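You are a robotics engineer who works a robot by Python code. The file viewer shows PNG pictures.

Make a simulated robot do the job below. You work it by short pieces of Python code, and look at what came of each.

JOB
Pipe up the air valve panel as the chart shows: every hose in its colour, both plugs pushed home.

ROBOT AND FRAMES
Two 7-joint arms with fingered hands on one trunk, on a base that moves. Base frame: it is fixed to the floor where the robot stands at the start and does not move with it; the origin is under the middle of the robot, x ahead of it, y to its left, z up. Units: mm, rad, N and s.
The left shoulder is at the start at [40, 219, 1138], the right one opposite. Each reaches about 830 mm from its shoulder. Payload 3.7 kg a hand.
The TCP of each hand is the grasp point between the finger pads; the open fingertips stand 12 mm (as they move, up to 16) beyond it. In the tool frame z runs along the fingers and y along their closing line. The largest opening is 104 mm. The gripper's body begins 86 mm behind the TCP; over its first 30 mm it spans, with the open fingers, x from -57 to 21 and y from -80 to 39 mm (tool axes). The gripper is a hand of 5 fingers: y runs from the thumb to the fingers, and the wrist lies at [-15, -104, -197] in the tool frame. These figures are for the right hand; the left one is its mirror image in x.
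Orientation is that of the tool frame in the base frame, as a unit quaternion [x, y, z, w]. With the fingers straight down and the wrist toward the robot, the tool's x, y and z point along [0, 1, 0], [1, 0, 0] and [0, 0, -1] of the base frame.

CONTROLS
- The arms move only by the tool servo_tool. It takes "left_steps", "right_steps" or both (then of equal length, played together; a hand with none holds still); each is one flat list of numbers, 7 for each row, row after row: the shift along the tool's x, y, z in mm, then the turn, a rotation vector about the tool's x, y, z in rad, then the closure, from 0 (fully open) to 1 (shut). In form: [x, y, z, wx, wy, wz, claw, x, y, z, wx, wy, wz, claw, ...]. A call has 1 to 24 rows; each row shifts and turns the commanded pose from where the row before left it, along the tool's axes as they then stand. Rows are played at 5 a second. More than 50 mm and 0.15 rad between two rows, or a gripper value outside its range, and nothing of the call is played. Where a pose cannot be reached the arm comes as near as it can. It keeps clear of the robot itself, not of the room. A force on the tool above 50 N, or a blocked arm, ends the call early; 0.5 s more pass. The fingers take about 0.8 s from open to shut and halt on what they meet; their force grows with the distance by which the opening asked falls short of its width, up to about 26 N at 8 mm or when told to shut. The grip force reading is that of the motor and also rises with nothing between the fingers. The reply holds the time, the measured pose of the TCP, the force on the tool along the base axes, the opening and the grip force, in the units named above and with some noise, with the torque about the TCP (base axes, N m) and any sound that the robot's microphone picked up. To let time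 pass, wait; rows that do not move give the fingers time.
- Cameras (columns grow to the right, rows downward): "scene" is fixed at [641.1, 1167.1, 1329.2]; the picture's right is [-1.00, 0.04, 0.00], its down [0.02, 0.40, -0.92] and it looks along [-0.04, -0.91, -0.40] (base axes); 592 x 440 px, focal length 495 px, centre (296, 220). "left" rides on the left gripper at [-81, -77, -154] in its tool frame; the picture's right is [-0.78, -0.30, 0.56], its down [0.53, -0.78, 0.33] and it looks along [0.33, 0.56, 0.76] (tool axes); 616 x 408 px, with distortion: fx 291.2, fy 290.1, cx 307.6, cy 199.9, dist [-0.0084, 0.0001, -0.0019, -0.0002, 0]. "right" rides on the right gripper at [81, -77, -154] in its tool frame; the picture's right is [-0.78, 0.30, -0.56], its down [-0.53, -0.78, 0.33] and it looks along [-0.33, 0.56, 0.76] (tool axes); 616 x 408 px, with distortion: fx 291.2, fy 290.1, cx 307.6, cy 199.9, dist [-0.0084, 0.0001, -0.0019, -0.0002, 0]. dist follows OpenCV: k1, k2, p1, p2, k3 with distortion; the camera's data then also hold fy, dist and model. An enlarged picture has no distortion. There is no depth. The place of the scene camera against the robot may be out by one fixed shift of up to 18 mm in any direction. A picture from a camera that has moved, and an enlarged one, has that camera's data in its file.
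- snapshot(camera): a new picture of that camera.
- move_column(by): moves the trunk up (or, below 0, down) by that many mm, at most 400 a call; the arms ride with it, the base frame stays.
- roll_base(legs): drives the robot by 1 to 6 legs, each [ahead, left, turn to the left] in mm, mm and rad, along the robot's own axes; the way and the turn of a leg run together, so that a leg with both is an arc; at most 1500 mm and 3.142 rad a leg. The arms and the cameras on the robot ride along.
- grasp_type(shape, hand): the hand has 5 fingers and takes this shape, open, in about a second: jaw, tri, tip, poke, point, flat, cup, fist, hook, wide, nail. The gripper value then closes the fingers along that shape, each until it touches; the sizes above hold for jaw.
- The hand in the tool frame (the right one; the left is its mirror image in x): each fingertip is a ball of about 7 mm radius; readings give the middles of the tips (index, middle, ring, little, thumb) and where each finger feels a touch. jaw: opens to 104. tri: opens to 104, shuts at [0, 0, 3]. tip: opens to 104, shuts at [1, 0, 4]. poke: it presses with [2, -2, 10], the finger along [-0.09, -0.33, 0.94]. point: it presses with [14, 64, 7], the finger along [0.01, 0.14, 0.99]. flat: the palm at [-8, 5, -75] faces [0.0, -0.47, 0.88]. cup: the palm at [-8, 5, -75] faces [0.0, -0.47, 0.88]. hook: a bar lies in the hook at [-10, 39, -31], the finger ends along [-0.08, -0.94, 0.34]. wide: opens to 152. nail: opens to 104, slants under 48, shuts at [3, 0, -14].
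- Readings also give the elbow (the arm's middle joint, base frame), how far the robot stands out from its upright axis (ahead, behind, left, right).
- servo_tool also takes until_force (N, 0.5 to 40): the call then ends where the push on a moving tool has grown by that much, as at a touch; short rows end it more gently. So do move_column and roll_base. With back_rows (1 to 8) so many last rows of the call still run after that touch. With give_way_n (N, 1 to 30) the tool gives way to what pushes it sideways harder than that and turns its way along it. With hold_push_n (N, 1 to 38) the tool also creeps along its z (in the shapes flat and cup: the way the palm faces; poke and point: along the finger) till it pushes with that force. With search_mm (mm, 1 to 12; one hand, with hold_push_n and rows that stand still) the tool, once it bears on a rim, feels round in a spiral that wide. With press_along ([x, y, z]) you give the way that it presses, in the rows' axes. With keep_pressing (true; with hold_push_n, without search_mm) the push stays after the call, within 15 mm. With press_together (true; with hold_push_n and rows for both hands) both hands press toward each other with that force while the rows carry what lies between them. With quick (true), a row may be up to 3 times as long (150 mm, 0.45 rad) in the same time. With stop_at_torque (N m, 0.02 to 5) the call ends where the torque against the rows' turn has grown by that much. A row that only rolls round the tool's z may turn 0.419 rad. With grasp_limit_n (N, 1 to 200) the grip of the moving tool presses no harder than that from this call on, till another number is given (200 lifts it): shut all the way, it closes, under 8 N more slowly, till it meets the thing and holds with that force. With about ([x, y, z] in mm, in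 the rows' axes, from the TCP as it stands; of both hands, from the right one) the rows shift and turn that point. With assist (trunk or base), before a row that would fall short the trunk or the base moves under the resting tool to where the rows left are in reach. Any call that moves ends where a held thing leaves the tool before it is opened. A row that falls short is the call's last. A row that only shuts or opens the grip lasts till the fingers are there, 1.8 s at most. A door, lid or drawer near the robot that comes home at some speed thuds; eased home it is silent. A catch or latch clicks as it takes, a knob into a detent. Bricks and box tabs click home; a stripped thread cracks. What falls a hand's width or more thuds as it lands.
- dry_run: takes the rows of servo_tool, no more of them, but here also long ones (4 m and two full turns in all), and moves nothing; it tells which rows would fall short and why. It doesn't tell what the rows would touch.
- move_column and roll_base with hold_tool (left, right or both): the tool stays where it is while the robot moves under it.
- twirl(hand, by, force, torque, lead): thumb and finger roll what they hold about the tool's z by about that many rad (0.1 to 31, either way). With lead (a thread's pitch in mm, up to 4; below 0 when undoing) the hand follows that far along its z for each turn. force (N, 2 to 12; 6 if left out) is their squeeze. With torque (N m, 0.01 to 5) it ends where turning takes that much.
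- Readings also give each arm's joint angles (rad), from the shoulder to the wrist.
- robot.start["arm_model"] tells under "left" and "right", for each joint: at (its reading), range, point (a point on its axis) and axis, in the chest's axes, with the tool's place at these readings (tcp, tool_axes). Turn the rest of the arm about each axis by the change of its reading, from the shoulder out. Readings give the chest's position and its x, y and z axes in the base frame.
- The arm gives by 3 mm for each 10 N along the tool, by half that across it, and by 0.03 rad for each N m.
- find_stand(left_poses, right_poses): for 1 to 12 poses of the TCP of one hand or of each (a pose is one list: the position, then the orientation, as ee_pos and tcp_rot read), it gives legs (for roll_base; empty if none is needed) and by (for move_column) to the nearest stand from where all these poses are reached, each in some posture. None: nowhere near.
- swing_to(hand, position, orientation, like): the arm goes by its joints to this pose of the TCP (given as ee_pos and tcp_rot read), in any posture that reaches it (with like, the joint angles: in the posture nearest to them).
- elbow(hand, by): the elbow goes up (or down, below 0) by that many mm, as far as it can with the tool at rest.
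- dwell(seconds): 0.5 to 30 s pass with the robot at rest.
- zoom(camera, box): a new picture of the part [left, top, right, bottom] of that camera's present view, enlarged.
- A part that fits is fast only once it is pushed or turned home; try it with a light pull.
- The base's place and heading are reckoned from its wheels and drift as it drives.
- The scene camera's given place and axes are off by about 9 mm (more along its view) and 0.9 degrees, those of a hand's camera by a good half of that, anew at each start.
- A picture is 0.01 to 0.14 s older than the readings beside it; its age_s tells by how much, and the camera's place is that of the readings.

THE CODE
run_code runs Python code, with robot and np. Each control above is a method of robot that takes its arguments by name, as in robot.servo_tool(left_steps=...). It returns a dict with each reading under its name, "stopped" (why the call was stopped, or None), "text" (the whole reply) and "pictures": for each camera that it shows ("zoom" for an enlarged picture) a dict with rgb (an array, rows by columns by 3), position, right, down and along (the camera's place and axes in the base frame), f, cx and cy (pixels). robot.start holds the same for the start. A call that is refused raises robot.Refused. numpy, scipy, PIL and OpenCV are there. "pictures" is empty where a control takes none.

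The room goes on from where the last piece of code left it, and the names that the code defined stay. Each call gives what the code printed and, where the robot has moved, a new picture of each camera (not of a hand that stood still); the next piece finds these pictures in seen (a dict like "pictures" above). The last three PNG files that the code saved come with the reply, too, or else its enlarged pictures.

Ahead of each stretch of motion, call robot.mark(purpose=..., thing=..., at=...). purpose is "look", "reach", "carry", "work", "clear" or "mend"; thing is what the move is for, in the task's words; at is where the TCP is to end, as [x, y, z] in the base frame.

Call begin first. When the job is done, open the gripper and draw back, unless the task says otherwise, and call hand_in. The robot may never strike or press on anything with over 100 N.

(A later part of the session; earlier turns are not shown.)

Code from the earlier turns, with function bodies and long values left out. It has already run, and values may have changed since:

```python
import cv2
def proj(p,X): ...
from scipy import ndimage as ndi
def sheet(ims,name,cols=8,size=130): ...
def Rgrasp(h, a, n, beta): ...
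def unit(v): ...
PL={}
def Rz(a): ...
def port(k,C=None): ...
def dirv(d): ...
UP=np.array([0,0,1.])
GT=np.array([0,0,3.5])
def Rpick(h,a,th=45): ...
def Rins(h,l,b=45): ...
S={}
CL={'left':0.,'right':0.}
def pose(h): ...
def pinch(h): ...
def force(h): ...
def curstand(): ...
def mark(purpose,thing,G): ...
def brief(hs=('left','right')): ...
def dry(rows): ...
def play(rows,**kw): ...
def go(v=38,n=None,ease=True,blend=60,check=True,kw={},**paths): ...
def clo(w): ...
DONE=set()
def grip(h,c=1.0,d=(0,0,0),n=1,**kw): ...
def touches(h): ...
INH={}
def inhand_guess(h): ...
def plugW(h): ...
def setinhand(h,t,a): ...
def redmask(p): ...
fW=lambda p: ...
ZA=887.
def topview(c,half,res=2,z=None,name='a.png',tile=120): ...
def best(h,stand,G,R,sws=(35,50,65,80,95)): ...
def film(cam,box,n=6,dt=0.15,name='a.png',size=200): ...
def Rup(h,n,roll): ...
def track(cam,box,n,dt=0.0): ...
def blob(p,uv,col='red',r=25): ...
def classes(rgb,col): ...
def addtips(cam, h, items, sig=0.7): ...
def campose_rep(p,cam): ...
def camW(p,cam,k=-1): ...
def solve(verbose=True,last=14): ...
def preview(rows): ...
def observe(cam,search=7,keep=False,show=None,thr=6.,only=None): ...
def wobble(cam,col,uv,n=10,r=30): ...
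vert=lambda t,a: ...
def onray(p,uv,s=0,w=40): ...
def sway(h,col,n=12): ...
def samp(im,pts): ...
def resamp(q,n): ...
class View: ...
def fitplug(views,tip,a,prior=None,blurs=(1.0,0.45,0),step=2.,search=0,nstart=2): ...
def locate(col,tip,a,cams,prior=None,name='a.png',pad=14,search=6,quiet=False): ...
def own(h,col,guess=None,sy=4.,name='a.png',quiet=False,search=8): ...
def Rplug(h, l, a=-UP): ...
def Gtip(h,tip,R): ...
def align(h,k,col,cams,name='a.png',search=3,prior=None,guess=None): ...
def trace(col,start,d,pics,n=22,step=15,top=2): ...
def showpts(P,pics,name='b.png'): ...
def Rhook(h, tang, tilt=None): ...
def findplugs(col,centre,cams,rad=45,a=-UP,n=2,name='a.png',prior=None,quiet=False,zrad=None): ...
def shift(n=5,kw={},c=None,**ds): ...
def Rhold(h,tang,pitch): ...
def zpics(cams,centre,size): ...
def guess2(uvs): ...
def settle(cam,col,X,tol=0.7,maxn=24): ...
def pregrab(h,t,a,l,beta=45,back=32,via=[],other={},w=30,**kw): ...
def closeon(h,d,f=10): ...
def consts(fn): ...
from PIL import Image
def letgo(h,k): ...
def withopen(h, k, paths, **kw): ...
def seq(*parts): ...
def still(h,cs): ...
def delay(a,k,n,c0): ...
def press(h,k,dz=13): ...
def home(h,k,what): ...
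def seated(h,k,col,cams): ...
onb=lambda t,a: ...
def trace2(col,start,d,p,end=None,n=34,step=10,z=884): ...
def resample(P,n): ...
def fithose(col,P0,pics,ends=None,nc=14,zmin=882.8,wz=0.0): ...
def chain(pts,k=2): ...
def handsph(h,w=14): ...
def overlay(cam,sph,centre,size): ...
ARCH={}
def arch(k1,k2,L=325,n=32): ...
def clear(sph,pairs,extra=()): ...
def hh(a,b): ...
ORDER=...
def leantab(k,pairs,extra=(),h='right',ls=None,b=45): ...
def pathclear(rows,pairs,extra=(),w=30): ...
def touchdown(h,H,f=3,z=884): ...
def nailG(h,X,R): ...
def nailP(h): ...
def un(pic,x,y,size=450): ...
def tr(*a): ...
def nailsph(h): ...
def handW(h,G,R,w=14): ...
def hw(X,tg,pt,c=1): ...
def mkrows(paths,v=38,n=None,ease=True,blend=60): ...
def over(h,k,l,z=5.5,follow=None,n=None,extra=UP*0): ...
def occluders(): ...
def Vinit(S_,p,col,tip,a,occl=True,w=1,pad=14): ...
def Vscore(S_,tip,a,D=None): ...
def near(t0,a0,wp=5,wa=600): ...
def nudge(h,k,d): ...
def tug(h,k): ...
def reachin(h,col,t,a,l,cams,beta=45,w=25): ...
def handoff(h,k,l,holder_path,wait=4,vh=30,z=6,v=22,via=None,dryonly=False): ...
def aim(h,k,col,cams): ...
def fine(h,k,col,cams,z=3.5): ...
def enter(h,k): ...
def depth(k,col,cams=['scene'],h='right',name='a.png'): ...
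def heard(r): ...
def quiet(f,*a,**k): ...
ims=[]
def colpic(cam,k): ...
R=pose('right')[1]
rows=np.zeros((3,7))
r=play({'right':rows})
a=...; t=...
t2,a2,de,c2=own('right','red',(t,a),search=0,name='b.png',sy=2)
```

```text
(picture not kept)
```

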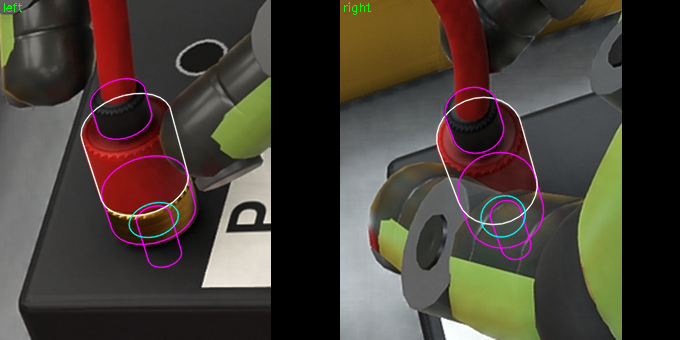

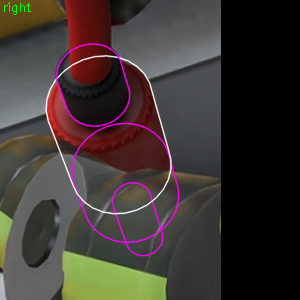

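```python
R=pose('right')[1]; rows=np.zeros((4,7)); rows[0,:3]=R.T@np.array([1.9,-2.0,-2.0]); rows[:,6]=[clo(17),clo(10),1,1]
r=play({'right':rows},grasp_limit_n=9); brief(['right']); print(touches('right'))
if S['right_grip_width']>5:
    mark('work','push red plug in tilt valve P home',port('TP')+UP*32)
    r=shift(7,right=-UP*14+np.array([-1.0,0,0]),kw=dict(until_force=16,grasp_limit_n=12)); print(bool(r['stopped']),pinch('right').round(1),force('right').round(1),heard(r)); print(touches('right'))
ims.append(('again',colpic('left','TP'))); depth('TP','red',['left']); sheet(ims[:1]+ims[-1:],'b.png',2,300)
```

```text
right joints allow a turn about the tool's z of: [1.222, -1.571]
right G [  0.  170.7 963.6] F [ 0.9 -0.6 -0.4] w 6.7 gf 8.8 elb [-185. -206. 1049.] q [ 1.05  0.57 -1.45  2.24  0.09 -1.48  2.44]
['right_fingertips: [[0.7, 7.1, 3.8], [-7.6, -2.6, -54.1], [-25.1, -7.1, -61.6], [-35.9, -7.5, -66.6], [0.2, -10.5, 2.7]]', 'right_touch: [[0.7, 4.7, 3.4], -, -, -, [-0.7, -4.8, 3.2]]']
False [ -0.7 171.8 956.9] [ 2.8 -1.9 14.8] []
['right_fingertips: [[0.7, 7.1, 3.8], [-8.7, -1.5, -59.2], [-25.1, -4.6, -64.7], [-36.9, -5.0, -70.3], [3.3, -9.3, 2.2]]', 'right_touch: [[0.9, 3.9, 4.0], -, -, -, [2.4, -4.0, 2.4]]']
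left ports 4 offset [ 1.3  -1.34] spread [0.08 0.07]
[] tip-port [ -0.25  -0.12 -12.52] a [ 0.01 -0.01 -1.  ] scores [192]
at 483 s; pictures: scene, right, z.png, a.png, b.png
```

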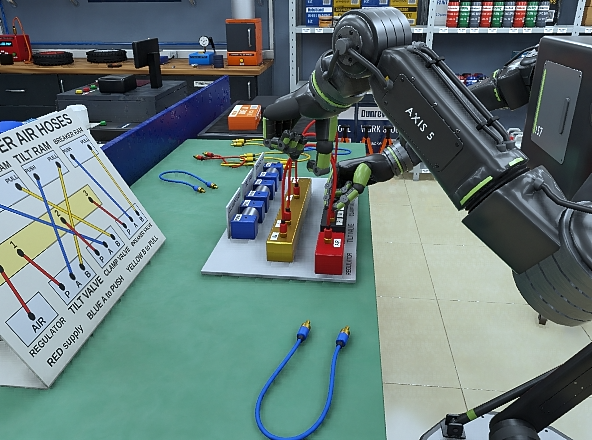

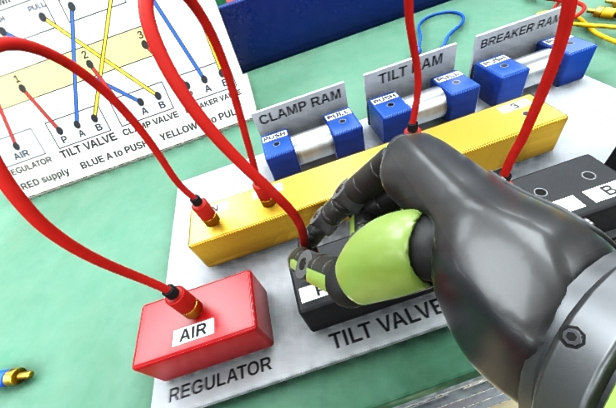

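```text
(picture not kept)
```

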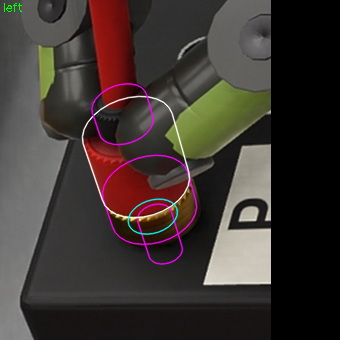

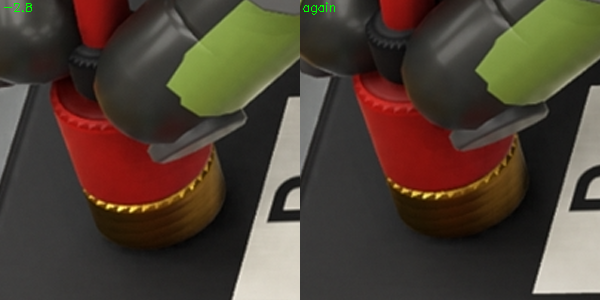

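```python
done=ORDER[:3]
def hosemap(col,pa,aa,pb,ab,cams,centre,size=260,search=12):
    onb=lambda t,a: 0.3*(t[2]-ZA)**2+600*a[2]**2+0.3*(t[2]-a[2]*40-ZA)**2
    tA,aA=locate(col,np.r_[pa,ZA]+dirv(aa)*24,dirv(aa),cams,prior=onb,search=search,name='a.png')
    tB,aB=locate(col,np.r_[pb,ZA]+dirv(ab)*24,dirv(ab),cams,prior=onb,search=search,name='c.png')
    pics=zpics(cams,centre,size); P0=trace2(col,tA-aA*46,-aA,pics[0],end=tB-aB*46); P0[-1]=tB-aB*46
    P=fithose(col,P0,pics,(tA-aA*46,tB-aB*46),wz=0.02); showpts(P,pics); listing(P); return P
def listing(P):
    T_=np.gradient(P,axis=0); print(' '.join('%d:(%.0f,%.0f,%.0f)%.0f'%(i,*P[i],np.degrees(np.arctan2(T_[i,1],T_[i,0]))%360) for i in range(len(P))))
BLUE1=hosemap('blue',(-30,478),255,(22,468),255,['scene'],[10,560,885])
```

```text
tip [-41.2 450.4 887.2] a [-0.23 -0.97  0.03] G [-34.2 480.6 886.4] az 257 scores [411]
tip [ 16.8 442.9 887. ] a [-0.17 -0.99  0.01] G [ 21.9 473.5 886.6] az 261 scores [400]
length 382
0:(-31,495,886)75 1:(-28,506,885)78 2:(-26,518,884)83 3:(-25,529,884)87 4:(-25,541,883)89 5:(-25,552,883)90 6:(-25,564,883)89 7:(-25,576,884)87 8:(-24,587,884)84 9:(-22,599,884)81 10:(-20,610,884)78 11:(-18,621,884)74 12:(-14,632,884)65 13:(-8,642,884)53 14:(0,650,884)38 15:(10,656,884)20 16:(21,658,884)2 17:(33,657,884)343 18:(43,652,884)323 19:(51,643,884)305 20:(56,633,884)291 21:(59,622,884)279 22:(60,610,884)270 23:(59,599,883)263 24:(57,587,883)258 25:(54,576,883)254 26:(51,565,883)252 27:(47,554,883)251 28:(43,543,884)250 29:(39,532,884)251 30:(35,521,884)251 31:(32,510,885)251 32:(28,499,886)252 33:(24,488,886)252
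at 483 s; pictures: a.png, c.png, b.png
```

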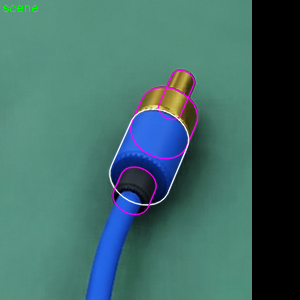

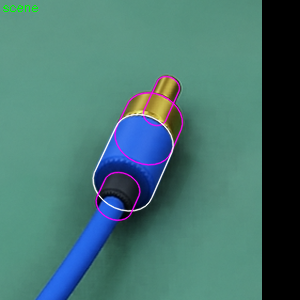

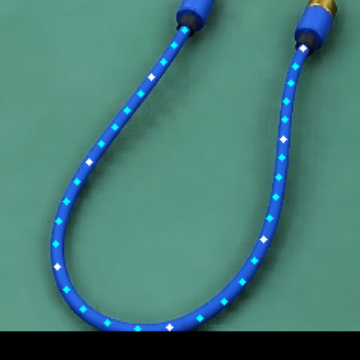

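```python
print({k:(np.round(v['tW']),np.round(v['aW'],2)) for k,v in PL.items() if 'tW' in v})
X=topview([270,-330,0],(240,270) if False else 270,res=1.8,name='b.png')
```

```text
{'red1a': (array([286., 390., 889.]), array([ 0.25, -0.97,  0.  ])), 'red1b': (array([248., 378., 889.]), array([ 0.23, -0.97,  0.  ])), 'red2a': (array([129., 410., 887.]), array([-0.56,  0.83, -0.01])), 'red2b': (array([ 67., 346., 884.]), array([-0.77,  0.6 , -0.2 ])), 'red3a': (array([ 96., 426., 888.]), array([-0.79, -0.61, -0.01])), 'red3b': (array([ 66., 489., 889.]), array([-0.86, -0.52,  0.  ])), 'blue1a': (array([ 11., 442., 889.]), array([-0.15, -0.99,  0.  ])), 'blue1b': (array([-29., 448., 889.]), array([-0.14, -0.99,  0.  ])), 'blue2a': (array([328., -69., 889.]), array([-0.8,  0.6, -0. ])), 'blue2b': (array([ 305., -101.,  889.]), array([-0.78,  0.62,  0.  ])), 'red4a': (array([ 453., -366.,  889.]), array([ 0.88, -0.47,  0.  ])), 'red4b': (array([ 434., -402.,  889.]), array([ 0.86, -0.51,  0.  ])), 'yel1a': (array([ 131., -292.,  889.]), array([-1.  , -0.06,  0.  ])), 'yel1b': (array([ 140., -333.,  889.]), array([-0.99, -0.13,  0.  ])), 'yel2a': (array([ 302., -343.,  889.]), array([0.97, 0.22, 0.  ])), 'yel2b': (array([ 311., -383.,  889.]), array([0.97, 0.24, 0.  ])), 'yel3a': (array([ 373., -510.,  889.]), array([1.  , 0.06, 0.  ])), 'yel3b': (array([ 375., -552.,  889.]), array([1.  , 0.06, 0.  ])), 'blue3a': (array([ 187., -452.,  889.]), array([1.  , 0.01, 0.  ])), 'blue3b': (array([ 187., -492.,  889.]), array([ 1.  , -0.02,  0.  ]))}
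at 483 s; pictures: b.png
```

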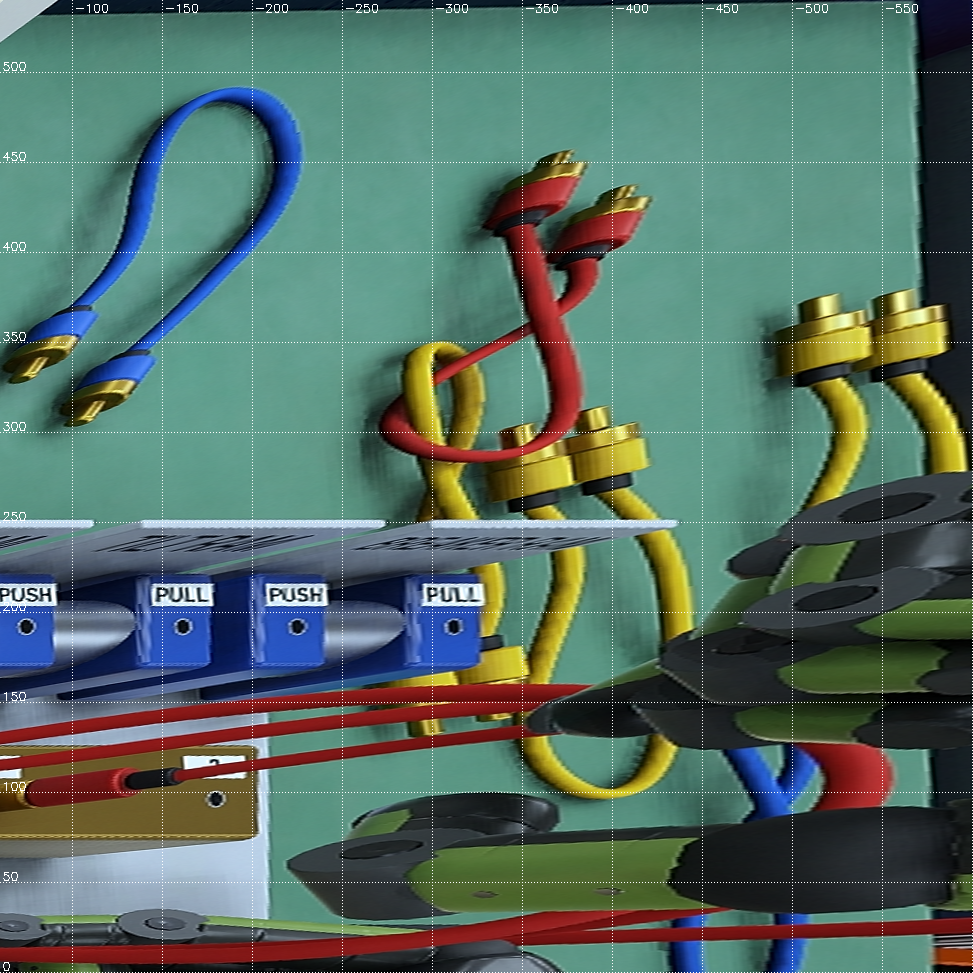

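```python
done=ORDER[:3]; ARCH[('CA','Cpush')]=None; ARCH.pop(('CA','Cpush')); arch('CA','Cpush',382)
st=curstand(); print(st)
for XH in ([175,182,1228],[168,175,1167]):
    for tg in (110,125,140):
        print(XH,tg,[(pt,best('left',st,*hw(XH,tg,pt)[:2])[0]) for pt in (0,15,25,35)])
for l in (230,240,250):
    for z,back in ((18,0),(45,0),(78,0),(78,30)):
        G=port('Cpush')+UP*z+dirv(l)*back; R=Rins('right',l); print(l,z,back,clear(handW('right',G,R,26),done),best('right',st,G,R),hh(handW('right',G,R),handW('left',*hw(port('Cpush')+UP*(z+218),125,25)[:2])))
```

```text
(np.float64(-468.7070354919851), np.float64(166.9549479392981), np.float64(0.22536945743502934), 47.399999999999864)
[175, 182, 1228] 110 [(0, 0.31), (15, 0.42), (25, 0.4), (35, 0.37)]
[175, 182, 1228] 125 [(0, 0.1), (15, 0.27), (25, 0.24), (35, 0.2)]
[175, 182, 1228] 140 [(0, -1), (15, -1), (25, 0.05), (35, 0.09)]
[168, 175, 1167] 110 [(0, 0.4), (15, 0.42), (25, 0.39), (35, 0.35)]
[168, 175, 1167] 125 [(0, 0.28), (15, 0.26), (25, 0.22), (35, 0.17)]
[168, 175, 1167] 140 [(0, 0.04), (15, 0.13), (25, 0.13), (35, 0.08)]
230 18 0 {'plug': (19, 'M1'), 'hose': (1, 'TP'), 'panel': 6} (0.72, 65) 52
230 45 0 {'plug': (33, 'M1'), 'hose': (9, 'TP'), 'panel': 17} (0.71, 65) 52
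230 78 0 {'plug': (54, 'M1'), 'hose': (18, 'TP'), 'panel': 47} (0.69, 80) 52
230 78 30 {'plug': (42, 'M2'), 'hose': (-8, 'CP'), 'panel': 56} (0.68, 80) 61
240 18 0 {'plug': (19, 'M2'), 'hose': (7, 'CP'), 'panel': 2} (0.8, 80) 47
240 45 0 {'plug': (37, 'M2'), 'hose': (9, 'CP'), 'panel': 16} (0.83, 80) 47
240 78 0 {'plug': (56, 'M1'), 'hose': (12, 'CP'), 'panel': 47} (0.83, 80) 47
240 78 30 {'plug': (49, 'M2'), 'hose': (-15, 'CP'), 'panel': 52} (0.81, 80) 57
250 18 0 {'plug': (15, 'M2'), 'hose': (-20, 'CP'), 'panel': -1} (0.87, 80) 44
250 45 0 {'plug': (37, 'M2'), 'hose': (-21, 'CP'), 'panel': 16} (0.88, 80) 44
250 78 0 {'plug': (57, 'M1'), 'hose': (-7, 'CP'), 'panel': 46} (0.88, 80) 44
250 78 30 {'plug': (57, 'M2'), 'hose': (-26, 'CP'), 'panel': 50} (0.87, 65) 54
at 483 s; pictures: none, as the robot has not moved
```

```python
def release(h,k,paths,f=None,wopen=22,check=True,**kw):
    # unload, open, then follow the paths
    f=max(force(h)[2],0) if f is None else f; R=pose(h)[1]; nu=0 if f<2 else 2
    c0=CL[h]; CL[h]=clo(wopen); rows=mkrows(paths,**kw); CL[h]=c0; o={}
    for g,a in rows.items():
        pre=np.zeros((nu+2,7)); pre[:,6]=CL[g]
        if g==h:
            if nu: pre[:nu,:3]=R.T@UP*f*0.72/nu
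            pre[nu:,6]=[clo(wopen-5),clo(wopen)]
        o[g]=np.r_[pre,a]
    tx=dry(o); prs=[p for p in ORDER if all(x in DONE or x==k for x in p)]; print(len(o[h]),tx,pathclear({g:a for g,a in o.items()},prs,w=24))
    return o if tx.startswith('every') else None
def finish(h,k,rows):
    DONE.add(k); INH.pop(h,None); r=play(rows); brief(list(rows)); return r
H=np.array([57.5,627.5,884]); Rn=Rpick('left',dirv(105),0); G0=pinch('right'); R0=pose('right')[1]
GW=port('Cpush')+UP*84; RW=Rins('right',237)
paths={'right':[(G0+dirv(238)*26+UP*40,R0,clo(26)),(np.array([15,128,1100]),Rins('right',232),clo(28)),(np.array([140,160,1095]),RW,clo(30)),(GW,RW,clo(32))],
       'left':[(nailG('left',H+[0,-25,110],Rn),Rn,clo(17)),(nailG('left',H+UP*24,Rn),Rn,clo(17))]}
rows=release('right','TP',paths,v=32)
```

```text
20 every row is in reach {'right': [('plug', ((2, 'TP'), 0)), ('hose', ((6, 'TP'), 0)), ('panel', (25, 0))], 'left': [('plug', ((172, 'AIR'), 0)), ('hose', ((103, 'AIR'), 0)), ('panel', (20, 19))], 'hands': (236, 1)}
at 483 s; pictures: scene
```

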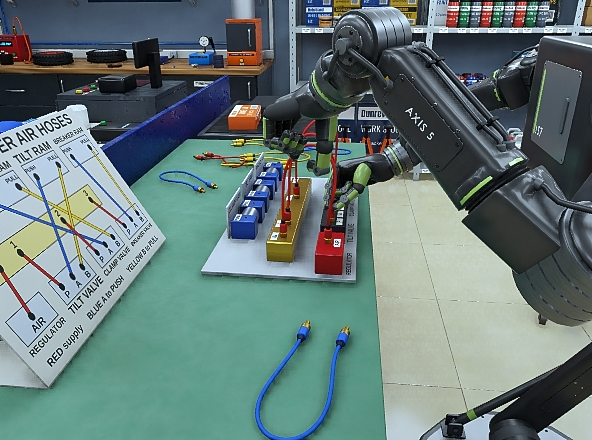

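```python
mark('reach','blue hose for clamp A to clamp ram PUSH',H)
r=finish('right','TP',rows); print(touches('left'))
def underNails(h,col,Pm,idx,name='b.png'):
    # where the hose (at bench height) crosses the closing line, seen by the hand's own camera
    N=nailP(h); R=pose(h)[1]; p=zpics([h],np.r_[N[:2],884],70)[0]; m=classes(p['rgb'],col)[1]; ys=np.arange(-18,18.1,.25); out=[]
    for dx in (-16,-8,0,8):
        x=R[:,0]*dx*(1 if h=='left' else -1); Q=np.r_[N[:2],Pm[idx][2]-1]+x*[1,1,0]+ys[:,None]*R[:,1]*[1,1,0]; uv=proj(p,Q); v=ndi.map_coordinates(m,[uv[:,1],uv[:,0]],order=1)
        out.append((dx,round(float((ys*v).sum()/max(v.sum(),1e-6)),1),round(float(v.sum()*.25),1)))
    im=np.ascontiguousarray(p['rgb']).copy()
    for yy in (-8,0,8): u=proj(p,np.r_[N[:2],883]+R[:,1]*yy*[1,1,0]); cv2.circle(im,(int(u[0]),int(u[1])),3,(255,0,255),-1)
    Image.fromarray(im).save(name); print('nail',N.round(1),'offsets (along, across, width)',out); return out
o=underNails('left','blue',BLUE1,20)
```

```text
left joints allow a turn about the tool's z of: [1.745, -2.443] | right joints allow a turn about the tool's z of: [2.094, -2.967]
right G [ 168.4  172.8 1015.3] F [-0.2  0.4 -0.1] w 31.6 gf 0.0 elb [-140. -153. 1103.] q [ 1.27  0.39 -1.26  1.61  0.49 -1.23  2.07]
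left G [ 60.2 630.1 891.2] F [ 0.6  0.1 -0.9] w 17.2 gf 0.1 elb [-334.  672. 1081.] q [ 0.63  1.16 -0.61  1.6   0.9  -1.08  0.59]
['left_fingertips: [[-3.4, 16.0, -12.9], [8.1, -4.7, -48.3], [24.9, -7.7, -54.4], [36.0, -7.8, -61.7], [-1.9, -16.8, -14.9]]']
nail [ 61.1 627.3 908.7] offsets (along, across, width) [(-16, -4.4, 5.8), (-8, -2.8, 5.9), (0, -2.2, 5.9), (8, -2.7, 5.9)]
at 488 s; pictures: scene, right, left, b.png
```

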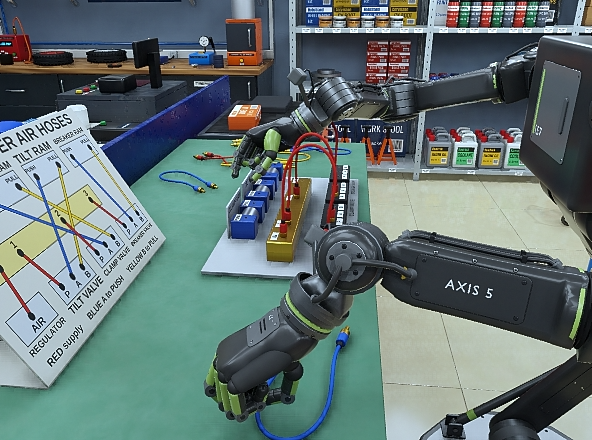

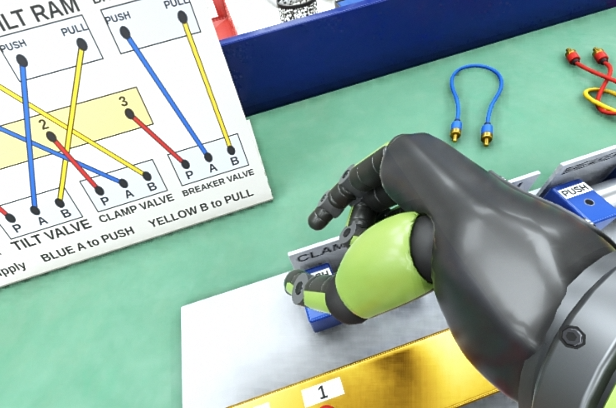

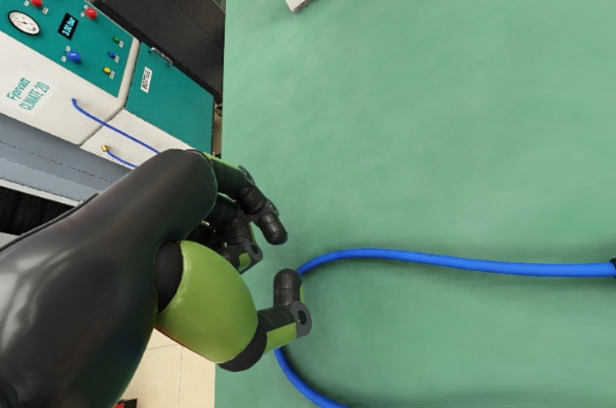

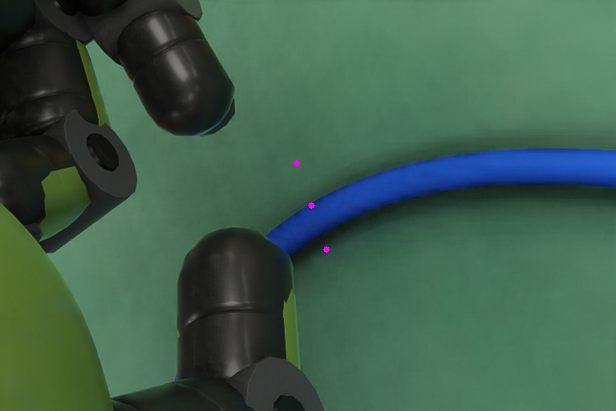

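```python
def nailpick(h,dy):
    R=pose(h)[1]; N=nailP(h); d=R[:,1]*[1,1,0]*dy+UP*(893-N[2]); rows=np.zeros((7,7)); rows[:3,:3]=R.T@d/3; rows[3:,:3]=R.T@(-UP*2.6); rows[:,6]=CL[h]
    r=play({h:rows},until_force=3); print('down',bool(r['stopped']),nailP(h).round(1),force(h).round(1))
    r=play(still(h,[1,1,1,1]),grasp_limit_n=5,hold_push_n=3); brief([h]); print(touches(h))
nailpick('left',-1.2)
mark('carry','blue hose for clamp A to clamp ram PUSH',[70,575,1010])
N=nailP('left'); go(left=[hw(N+[0,-4,45],105,0),hw([70,575,1010],108,3)],v=20)
p=zpics(['left','scene'],nailP('left')-UP*50,200); sheet([(c,q['rgb']) for c,q in zip('ls',p)],'b.png',2,400)
```

```text
down True [ 58.  628.2 887.4] [-0.1  0.4  1.4]
left joints allow a turn about the tool's z of: [1.745, -2.269]
left G [ 57.1 630.9 870.4] F [-0.7 -0.1  2.6] w 0.2 gf 4.9 elb [-338.  672. 1076.] q [ 0.59  1.15 -0.62  1.59  0.87 -1.03  0.61]
['left_fingertips: [[-4.3, 5.1, -13.1], [7.9, -4.0, -52.8], [24.3, -6.4, -60.4], [35.5, -8.0, -67.8], [-3.2, -9.9, -15.9]]', 'left_touch: [[-6.8, 8.4, -6.1], -, -, -, -]']
left joints allow a turn about the tool's z of: [2.269, -2.618]
left G [ 69.1 576.6 990.5] F [-0.6 -0.6 -0.5] w 0.2 gf 4.7 elb [-301.  662. 1090.] q [ 0.83  1.09 -0.58  1.78  0.83 -1.41  0.73]
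at 495 s; pictures: scene, left, b.png
```

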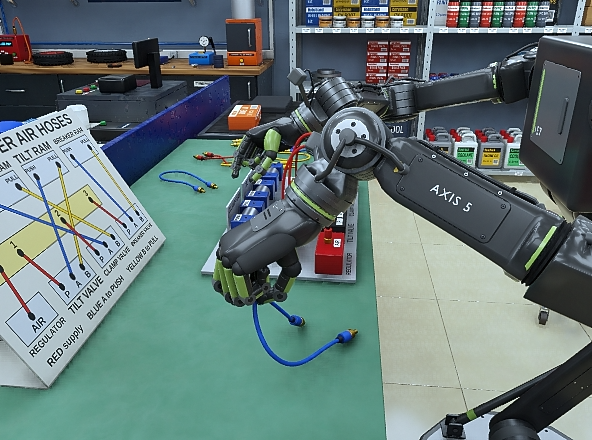

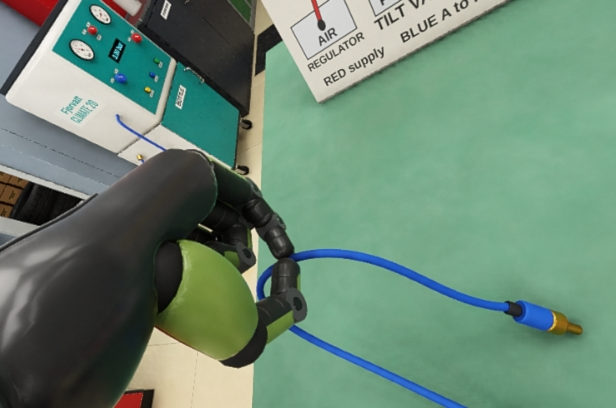

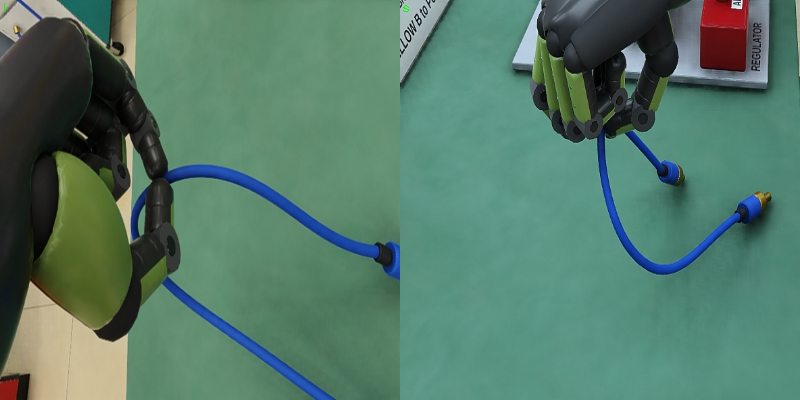

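```python
XH=np.array([186,200,1234.])
paths={'left':[hw([75,520,1200],108,10),hw([185,370,1236],116,15),hw(XH,123,16)]}
rows=mkrows(paths,v=28,ease=4.8,blend=90); print(len(rows['left']),dry(rows),min(hh(handW('left',*x),handW('right',pinch('right'),pose('right')[1])) for x in preview(rows)['left']))
mark('carry','blue hose to clamp ram PUSH',XH)
go(v=28,ease=4.8,blend=90,**paths)
Xg=nailP('left')+[0,0,-220]; settle('right','blue',Xg)
o=findplugs('blue',Xg,['scene','right'],rad=35,n=1)
```

```text
25 every row is in reach 62
left joints allow a turn about the tool's z of: [1.745, -0.349]
left G [ 185.6  205.5 1215. ] F [-0.7  1.  -0.5] w 0.2 gf 5.3 elb [-121.  343. 1257.] q [ 1.78 -0.09 -1.15  0.87  0.5  -1.81  1.2 ]
settle [3.8 2.7 7.1 7.5 6.1 5.6 6.7 6.1 3.8 5.4 5.6 1.4 4.2 4.1 3.9 4.3 3.5 3.2 3.2 2.7 1.8 3.  3.8]
G [ 178.2  208.7 1007.8] tip [177.3 207.6 976.8] a [-0.03 -0.03 -1.  ] scores [466, 274] coarse 4.27
at 520 s; pictures: scene, left, a.png
```

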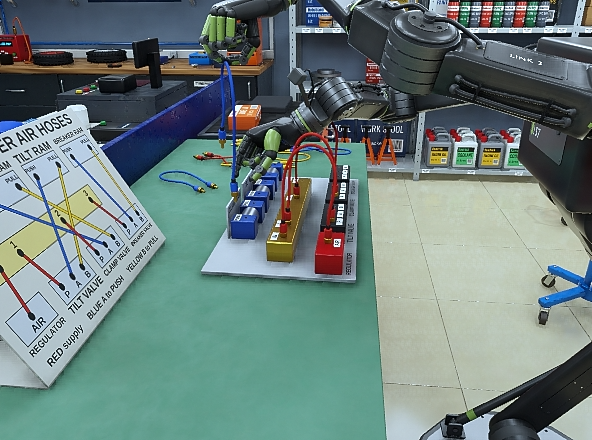

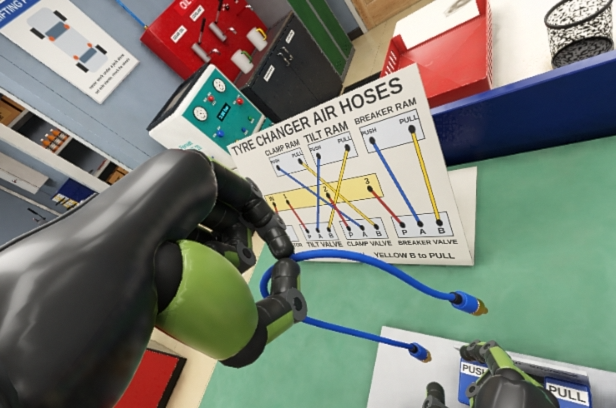

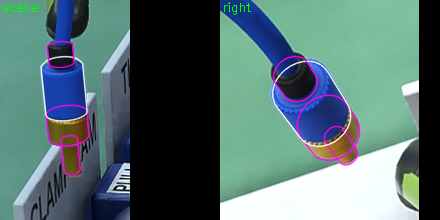

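```python
t,a=o[0][:2]; settle('right','blue',t-a*31,tol=1.3,maxn=14)
o=findplugs('blue',t-a*31,['scene','right'],rad=15,n=1); t,a=o[0][:2]
SP=34
def reachin(h,col,t,a,l,cams,beta=45,w=25,s=SP):
    R=Rgrasp(h,a,dirv(l),np.radians(beta)); go(**{h:[(t-a*s,R,clo(w))]},n=5,check=False)
    return centring(h,col,t,a,cams,s)
def centring(h,col,t,a,cams,s=SP):
    t,a=locate(col,t,a,cams,search=3,name='b.png',prior=near(t,a,0.5,200)); P,R=pose(h); c=t-a*s-pinch(h); e=unit(np.cross(R[:,1],a))*(1 if h=='right' else -1); print('stereo offsets lateral %.1f y %.1f along %.1f'%(c@e,c@R[:,1],c@a))
    t2,a2,de,c2=own(h,col,(t,a),search=0); print(touches(h))
    d=(e*(c@e)+de)/2+e*0.6+a*(c@a)*0.7+R[:,1]*((c+c2)@R[:,1]/2)*0.6; print('d',d.round(1))
    return t,a,d
mark('reach','blue hose plug for clamp ram PUSH',t-a*SP)
t,a,d=reachin('right','blue',t,a,237,['scene','right'])
```

```text
settle [2.  1.4 0.9 0.5]
G [ 180.   209.4 1008.2] tip [179.1 208.4 977.2] a [-0.03 -0.03 -1.  ] scores [500, 455] coarse 4.21
right joints allow a turn about the tool's z of: [1.047, -2.618]
right G [ 180.2  209.8 1010.9] F [-0.2  0.3 -0.2] w 25.3 gf 0.0 elb [-125. -114. 1102.] q [ 1.29  0.26 -1.27  1.48  0.48 -1.24  2.05]
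tip [178.6 207.9 976.8] a [-0.04 -0.02 -1.  ] G [ 179.7  208.7 1007.8] az 215 scores [397, 212]
stereo offsets lateral -1.1 y 0.2 along 0.2
right offset lateral -1.3 y 0.1 along 1.1 a [-0.01 -0.04 -1.  ] score 341
['right_fingertips: [[0.3, 19.0, 3.6], [-9.3, -4.0, -47.0], [-25.4, -7.7, -55.2], [-36.0, -7.8, -62.7], [0.1, -20.7, 3.3]]']
d [-0.3 -0.6 -0.1]
at 525 s; pictures: scene, right, b.png, a.png
```

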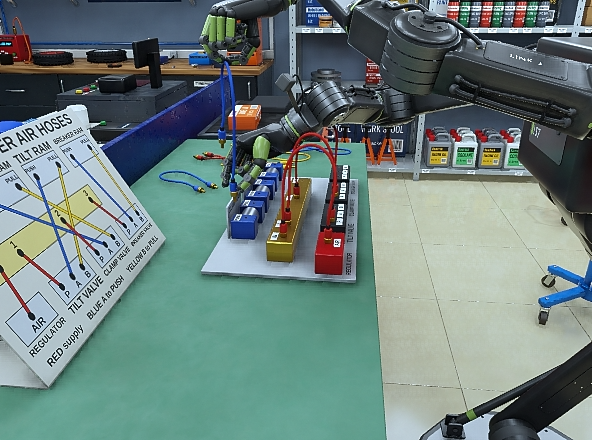

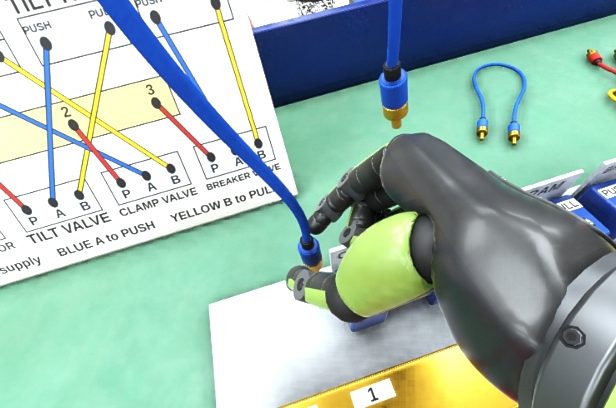

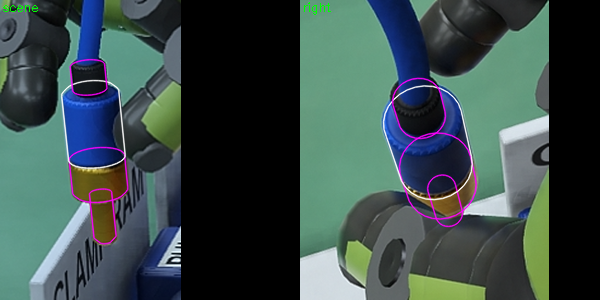

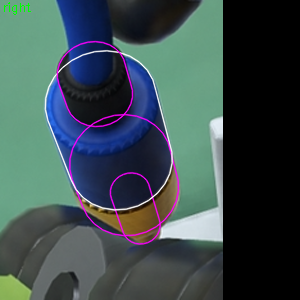

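```python
def grabbed(h,col,t,a,d,cams):
    closeon(h,d); t,a=locate(col,t,a,cams,search=0,name='b.png',prior=near(t,a,1,300)); setinhand(h,t,a)
    tt,aa=INH[h]; s=(tt-GT)@aa; return np.linalg.norm((tt-aa*s-GT)[[0,2]])<3 and 10<S[h+'_grip_width']<17
def over(h,k,l,z=5.5,follow=None,n=None,extra=UP*0,v=16):
    R=Rplug(h,l); G=Gtip(h,port(k)+UP*z,R); G0=pinch(h); far=np.linalg.norm((G-G0)[:2])>15
    via=G+UP*min(18,(G0[2]-G[2])*.5); paths={h:([(via,R,1)] if far else [])+[(G,R,1)]}
    if follow: paths[follow]=([(pinch(follow)+via-G0+extra*.6,None,None)] if far else [])+[(pinch(follow)+G-G0+extra,None,None)]
    return go(v=v,n=n,**paths)
def leanv(h): z=pose(h)[1][:,2]*[-1,-1,0]; return unit(z)
def press(h,k,dz=13):
    y=pose(h)[1][:,1]*[1,1,0]; comp=0.11*leanv(h)-0.05*y
    for dz_,uf,g,n in [(dz,16,16,7),(5,7,17,3)]:
        r=shift(n,kw=dict(until_force=uf,grasp_limit_n=g),**{h:(-UP+comp)*dz_}); sn='snap' in r['text']
        print('press',bool(r['stopped']),(plugW(h)[0]-port(k)).round(1),force(h).round(1),heard(r))
        if sn: return True
        if r['stopped'] or force(h)[2]<5 or force(h)[2]>17 or plugW(h)[0][2]-port(k)[2]<-16: return False
    return False
def tug(h,k):
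    f=force(h)[2]; y=pose(h)[1][:,1]*[1,1,0]; comp=0.11*leanv(h)-0.05*y; dz=f*0.92+2.6
    r=shift(5 if f>3 else 2,kw=dict(until_force=float(max(f,0)+2.5)),**{h:(UP-comp)*dz}); print('pull',bool(r['stopped']),(plugW(h)[0]-port(k)).round(1),force(h).round(1),heard(r))
    return force(h)[2]
cams=['scene','right']
if grabbed('right','blue',t,a,d,cams):
    mark('carry','blue hose plug to clamp ram PUSH',port('Cpush')+UP*40)
    over('right','Cpush',237,follow='left',extra=-UP*12)
    t,a=aim('right','Cpush','blue',['scene','left','right'])
```

```text
right joints allow a turn about the tool's z of: [1.047, -2.618]
right G [ 180.6  208.  1010.4] F [-0.2 -0.   0.2] w 12.0 gf 9.9 elb [-124. -115. 1104.] q [ 1.29  0.26 -1.27  1.48  0.48 -1.24  2.05]
['right_fingertips: [[0.5, 11.0, 4.7], [-7.9, -3.1, -58.4], [-24.3, -6.0, -63.7], [-37.1, -5.6, -70.1], [0.7, -12.5, 1.6]]', 'right_touch: [[0.6, 5.6, 3.0], -, -, -, [1.9, -8.4, 3.0]]']
tip [179.3 207.6 976.4] a [-0.05 -0.02 -1.  ] G [ 180.7  208.2 1007.4] az 203 scores [363, 168]
right in hand: tip [-23.8  -0.6  27.9] a [-0.7  -0.02  0.71] beta 44.8 s 34.0 axis off [0.2 0.1 0.2]
left joints allow a turn about the tool's z of: [2.094, -0.349] | right joints allow a turn about the tool's z of: [1.222, -2.967]
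right G [166.5 175.8 970.7] F [-0.2  0.2 -0.4] w 11.6 gf 10.0 elb [-147. -153. 1079.] q [ 1.19  0.39 -1.31  1.6   0.37 -1.14  2.11]
left G [ 174.5  171.2 1163.9] F [0.  0.5 0.3] w 0.2 gf 5.2 elb [-123.  338. 1263.] q [ 1.81 -0.1  -1.45  0.94  0.76 -1.76  1.43]
left ports 1 offset [-1.94 -0.65] spread [0. 0.]
right ports 1 offset [-0.83 -1.04] spread [0. 0.]
['scene ring 7.8 [-0.1 -0.2]'] tip-port [-0.36  2.7   6.8 ] a [ 0.01 -0.   -1.  ] scores [354, 174, 113]
right in hand: tip [-22.   -0.2  28.2] a [-0.7  -0.01  0.71] beta 44.8 s 33.0 axis off [1.3 0.2 1.3]
at 531 s; pictures: scene, right, left, b.png, z.png, a.png
```

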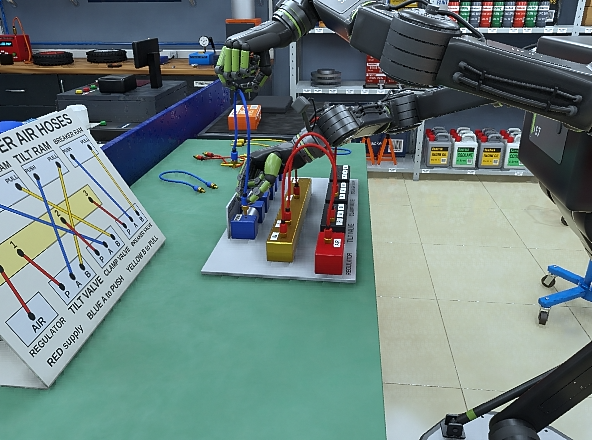

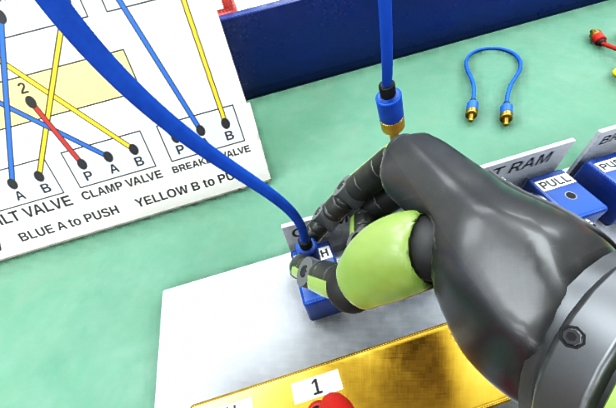

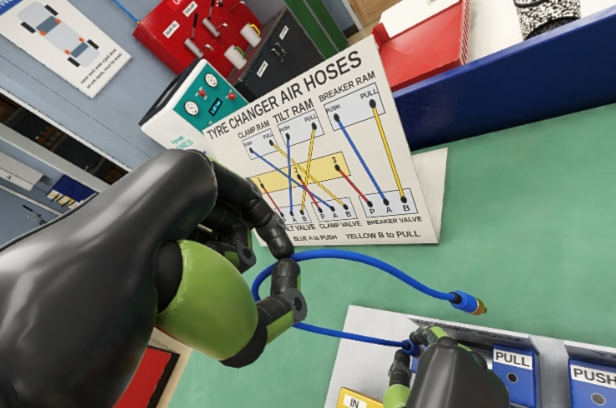

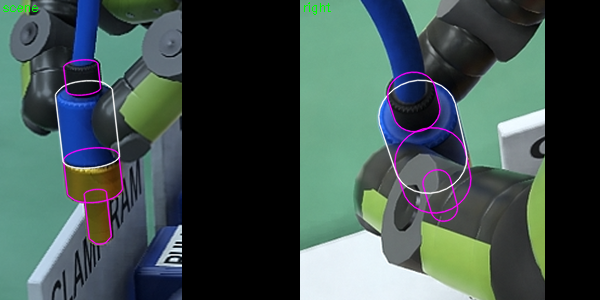

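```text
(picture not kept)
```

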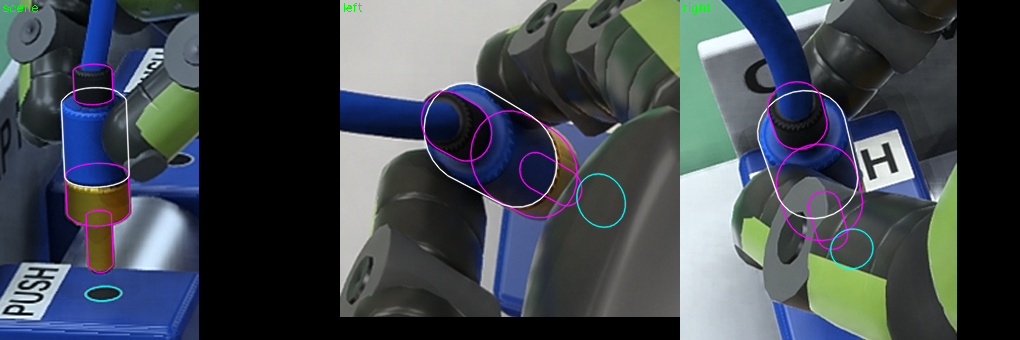

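```python
setinhand('right',t+[0,-0.4,0],a)
ok=home('right','Cpush','blue plug in clamp ram PUSH'); depth('Cpush','blue',['scene'])
```

```text
right in hand: tip [-22.2  -0.   28. ] a [-0.7  -0.01  0.71] beta 44.8 s 33.0 axis off [1.1 0.4 1.1]
enter False [ 1.5  0.9 -8.8] [ 0.4 -0.5  5.4] False
press False [  0.9   2.3 -19.1] [3.7 5.1 1.3] []
['right_fingertips: [[1.9, 8.8, 3.4], [-8.8, -3.8, -49.4], [-24.9, -6.8, -57.4], [-36.3, -7.3, -62.9], [1.0, -11.1, 3.2]]', 'right_touch: [[-0.1, 6.9, 2.1], -, -, -, [0.1, -4.9, 2.5]]']
[] tip-port [-0.09 -0.04 -6.1 ] a [ 0.08  0.04 -1.  ] scores [132]
at 535 s; pictures: scene, right, a.png
```

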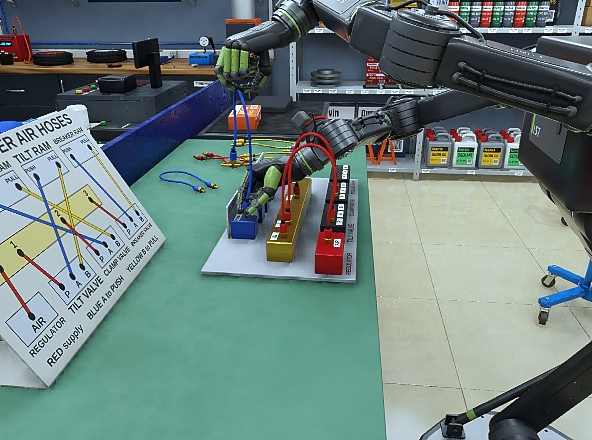

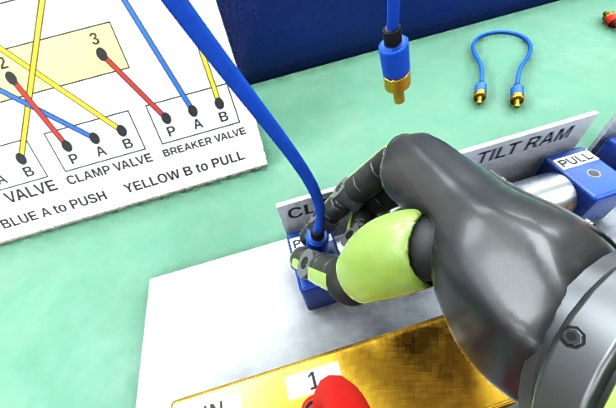

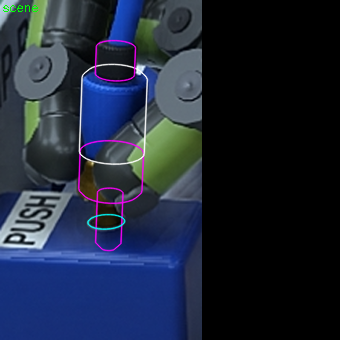

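```python
mark('mend','blue plug in clamp ram PUSH',port('Cpush')+UP*38)
R=pose('right')[1]; rows=np.zeros((4,7)); rows[2:,:3]=R.T@(UP*14)/2; rows[:,6]=[clo(15),clo(19),clo(20),clo(20)]
r=play({'right':rows}); brief(['right']); print(touches('right'))
def standing(h,k,col,cams,dp=-8):
    t,a=align(h,k,col,cams,search=0,guess=(port(k)+UP*dp,-UP),prior=lambda t,a:600*np.sum((a+UP)**2)+20*np.sum((t-port(k))[:2]**2))
    t2,a2,de,c2=own(h,col,(t,a),search=0,name='b.png',sy=2); d1=t-a*45-pinch(h); d2=t2-a2*45-pinch(h); print(d1.round(1),d2.round(1)); return t,a,d1,d2
t,a,d1,d2=standing('right','Cpush','blue',['scene','right'])
```

```text
right joints allow a turn about the tool's z of: [1.222, -2.967]
right G [167.5 173.2 958.4] F [-0.2 -0.   0.1] w 18.2 gf 0.1 elb [-150. -156. 1066.] q [ 1.15  0.4  -1.3   1.59  0.34 -1.13  2.12]
['right_fingertips: [[0.6, 17.4, 3.3], [-8.8, -4.4, -47.6], [-25.3, -7.4, -56.6], [-36.7, -6.1, -63.1], [-0.3, -19.0, 3.1]]']
right ports 1 offset [ 0.21 -1.64] spread [0. 0.]
[] tip-port [ 0.14 -0.06 -6.56] a [ 0.04  0.03 -1.  ] scores [300, 184]
right offset lateral -2.1 y -0.6 along 0.9 a [ 0.07  0.03 -1.  ] score 199
[-0.9 -0.2 10.9] [-2.6 -1.8 12.9]
at 537 s; pictures: scene, right, z.png, a.png, b.png
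```

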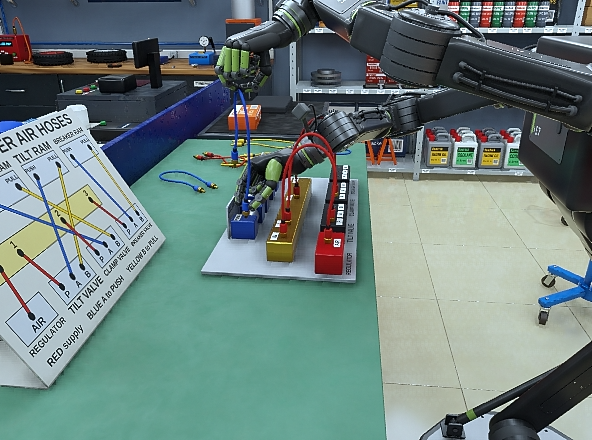

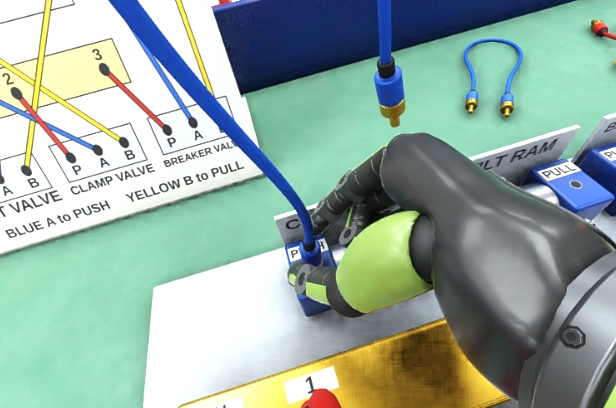

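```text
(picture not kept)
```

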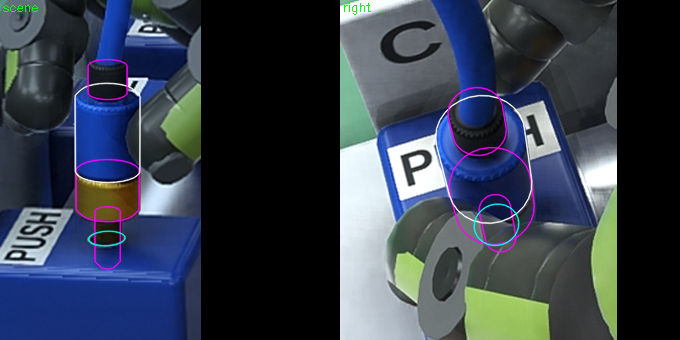

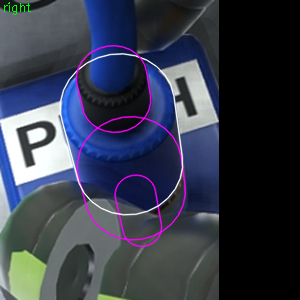

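```python
def neck(h,d,nup=2,c0=None):
    R=pose(h)[1]; rows=np.zeros((nup+3,7)); rows[:nup,:3]=R.T@np.array(d,float)/nup; rows[:,6]=[CL[h]]*nup+[clo(10),1,1]
    r=play({h:rows},grasp_limit_n=9); print('neck',pinch(h).round(1),force(h).round(1),'w %.1f'%S[h+'_grip_width'],touches(h)[-1]); return 4.5<S[h+'_grip_width']<11
def shove(h,k,side=(0,0,0),dz=19,uf=19):
    R=pose(h)[1]; n=int(dz/2.4)+1; rows=np.zeros((n+1,7)); rows[0,:3]=R.T@np.array(side,float); rows[1:,:3]=R.T@(-UP*dz/n); rows[:,6]=1
    if not np.any(side): rows=rows[1:]
    r=play({h:rows},until_force=uf,grasp_limit_n=12); print('shove',bool(r['stopped']),(pinch(h)-port(k)).round(1),force(h).round(1),heard(r),'w %.1f'%S[h+'_grip_width'],touches(h)[-1]); return 'snap' in r['text']
if neck('right',[-1.3,-0.6,11.3]):
    mark('work','push blue plug in clamp ram PUSH home',port('Cpush')+UP*32)
    shove('right','Cpush',side=(1.5,1.1,0),dz=21)
depth('Cpush','blue',['scene'])
```

```text
neck [166.4 172.4 968.4] [ 0.7  0.2 -0.3] w 9.6 right_touch: [[1.7, 4.2, 3.5], -, -, -, [-0.3, -4.8, 3.5]]
shove False [-0.2 -1.4 29.2] [-0.4 -1.5 15.6] [] w 4.7 right_touch: [[5.6, 3.6, 3.8], -, -, -, [4.5, -4.9, 2.4]]
[] tip-port [ 0.05  0.06 -9.29] a [-0.03 -0.03 -1.  ] scores [283]
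at 542 s; pictures: scene, right, a.png
```

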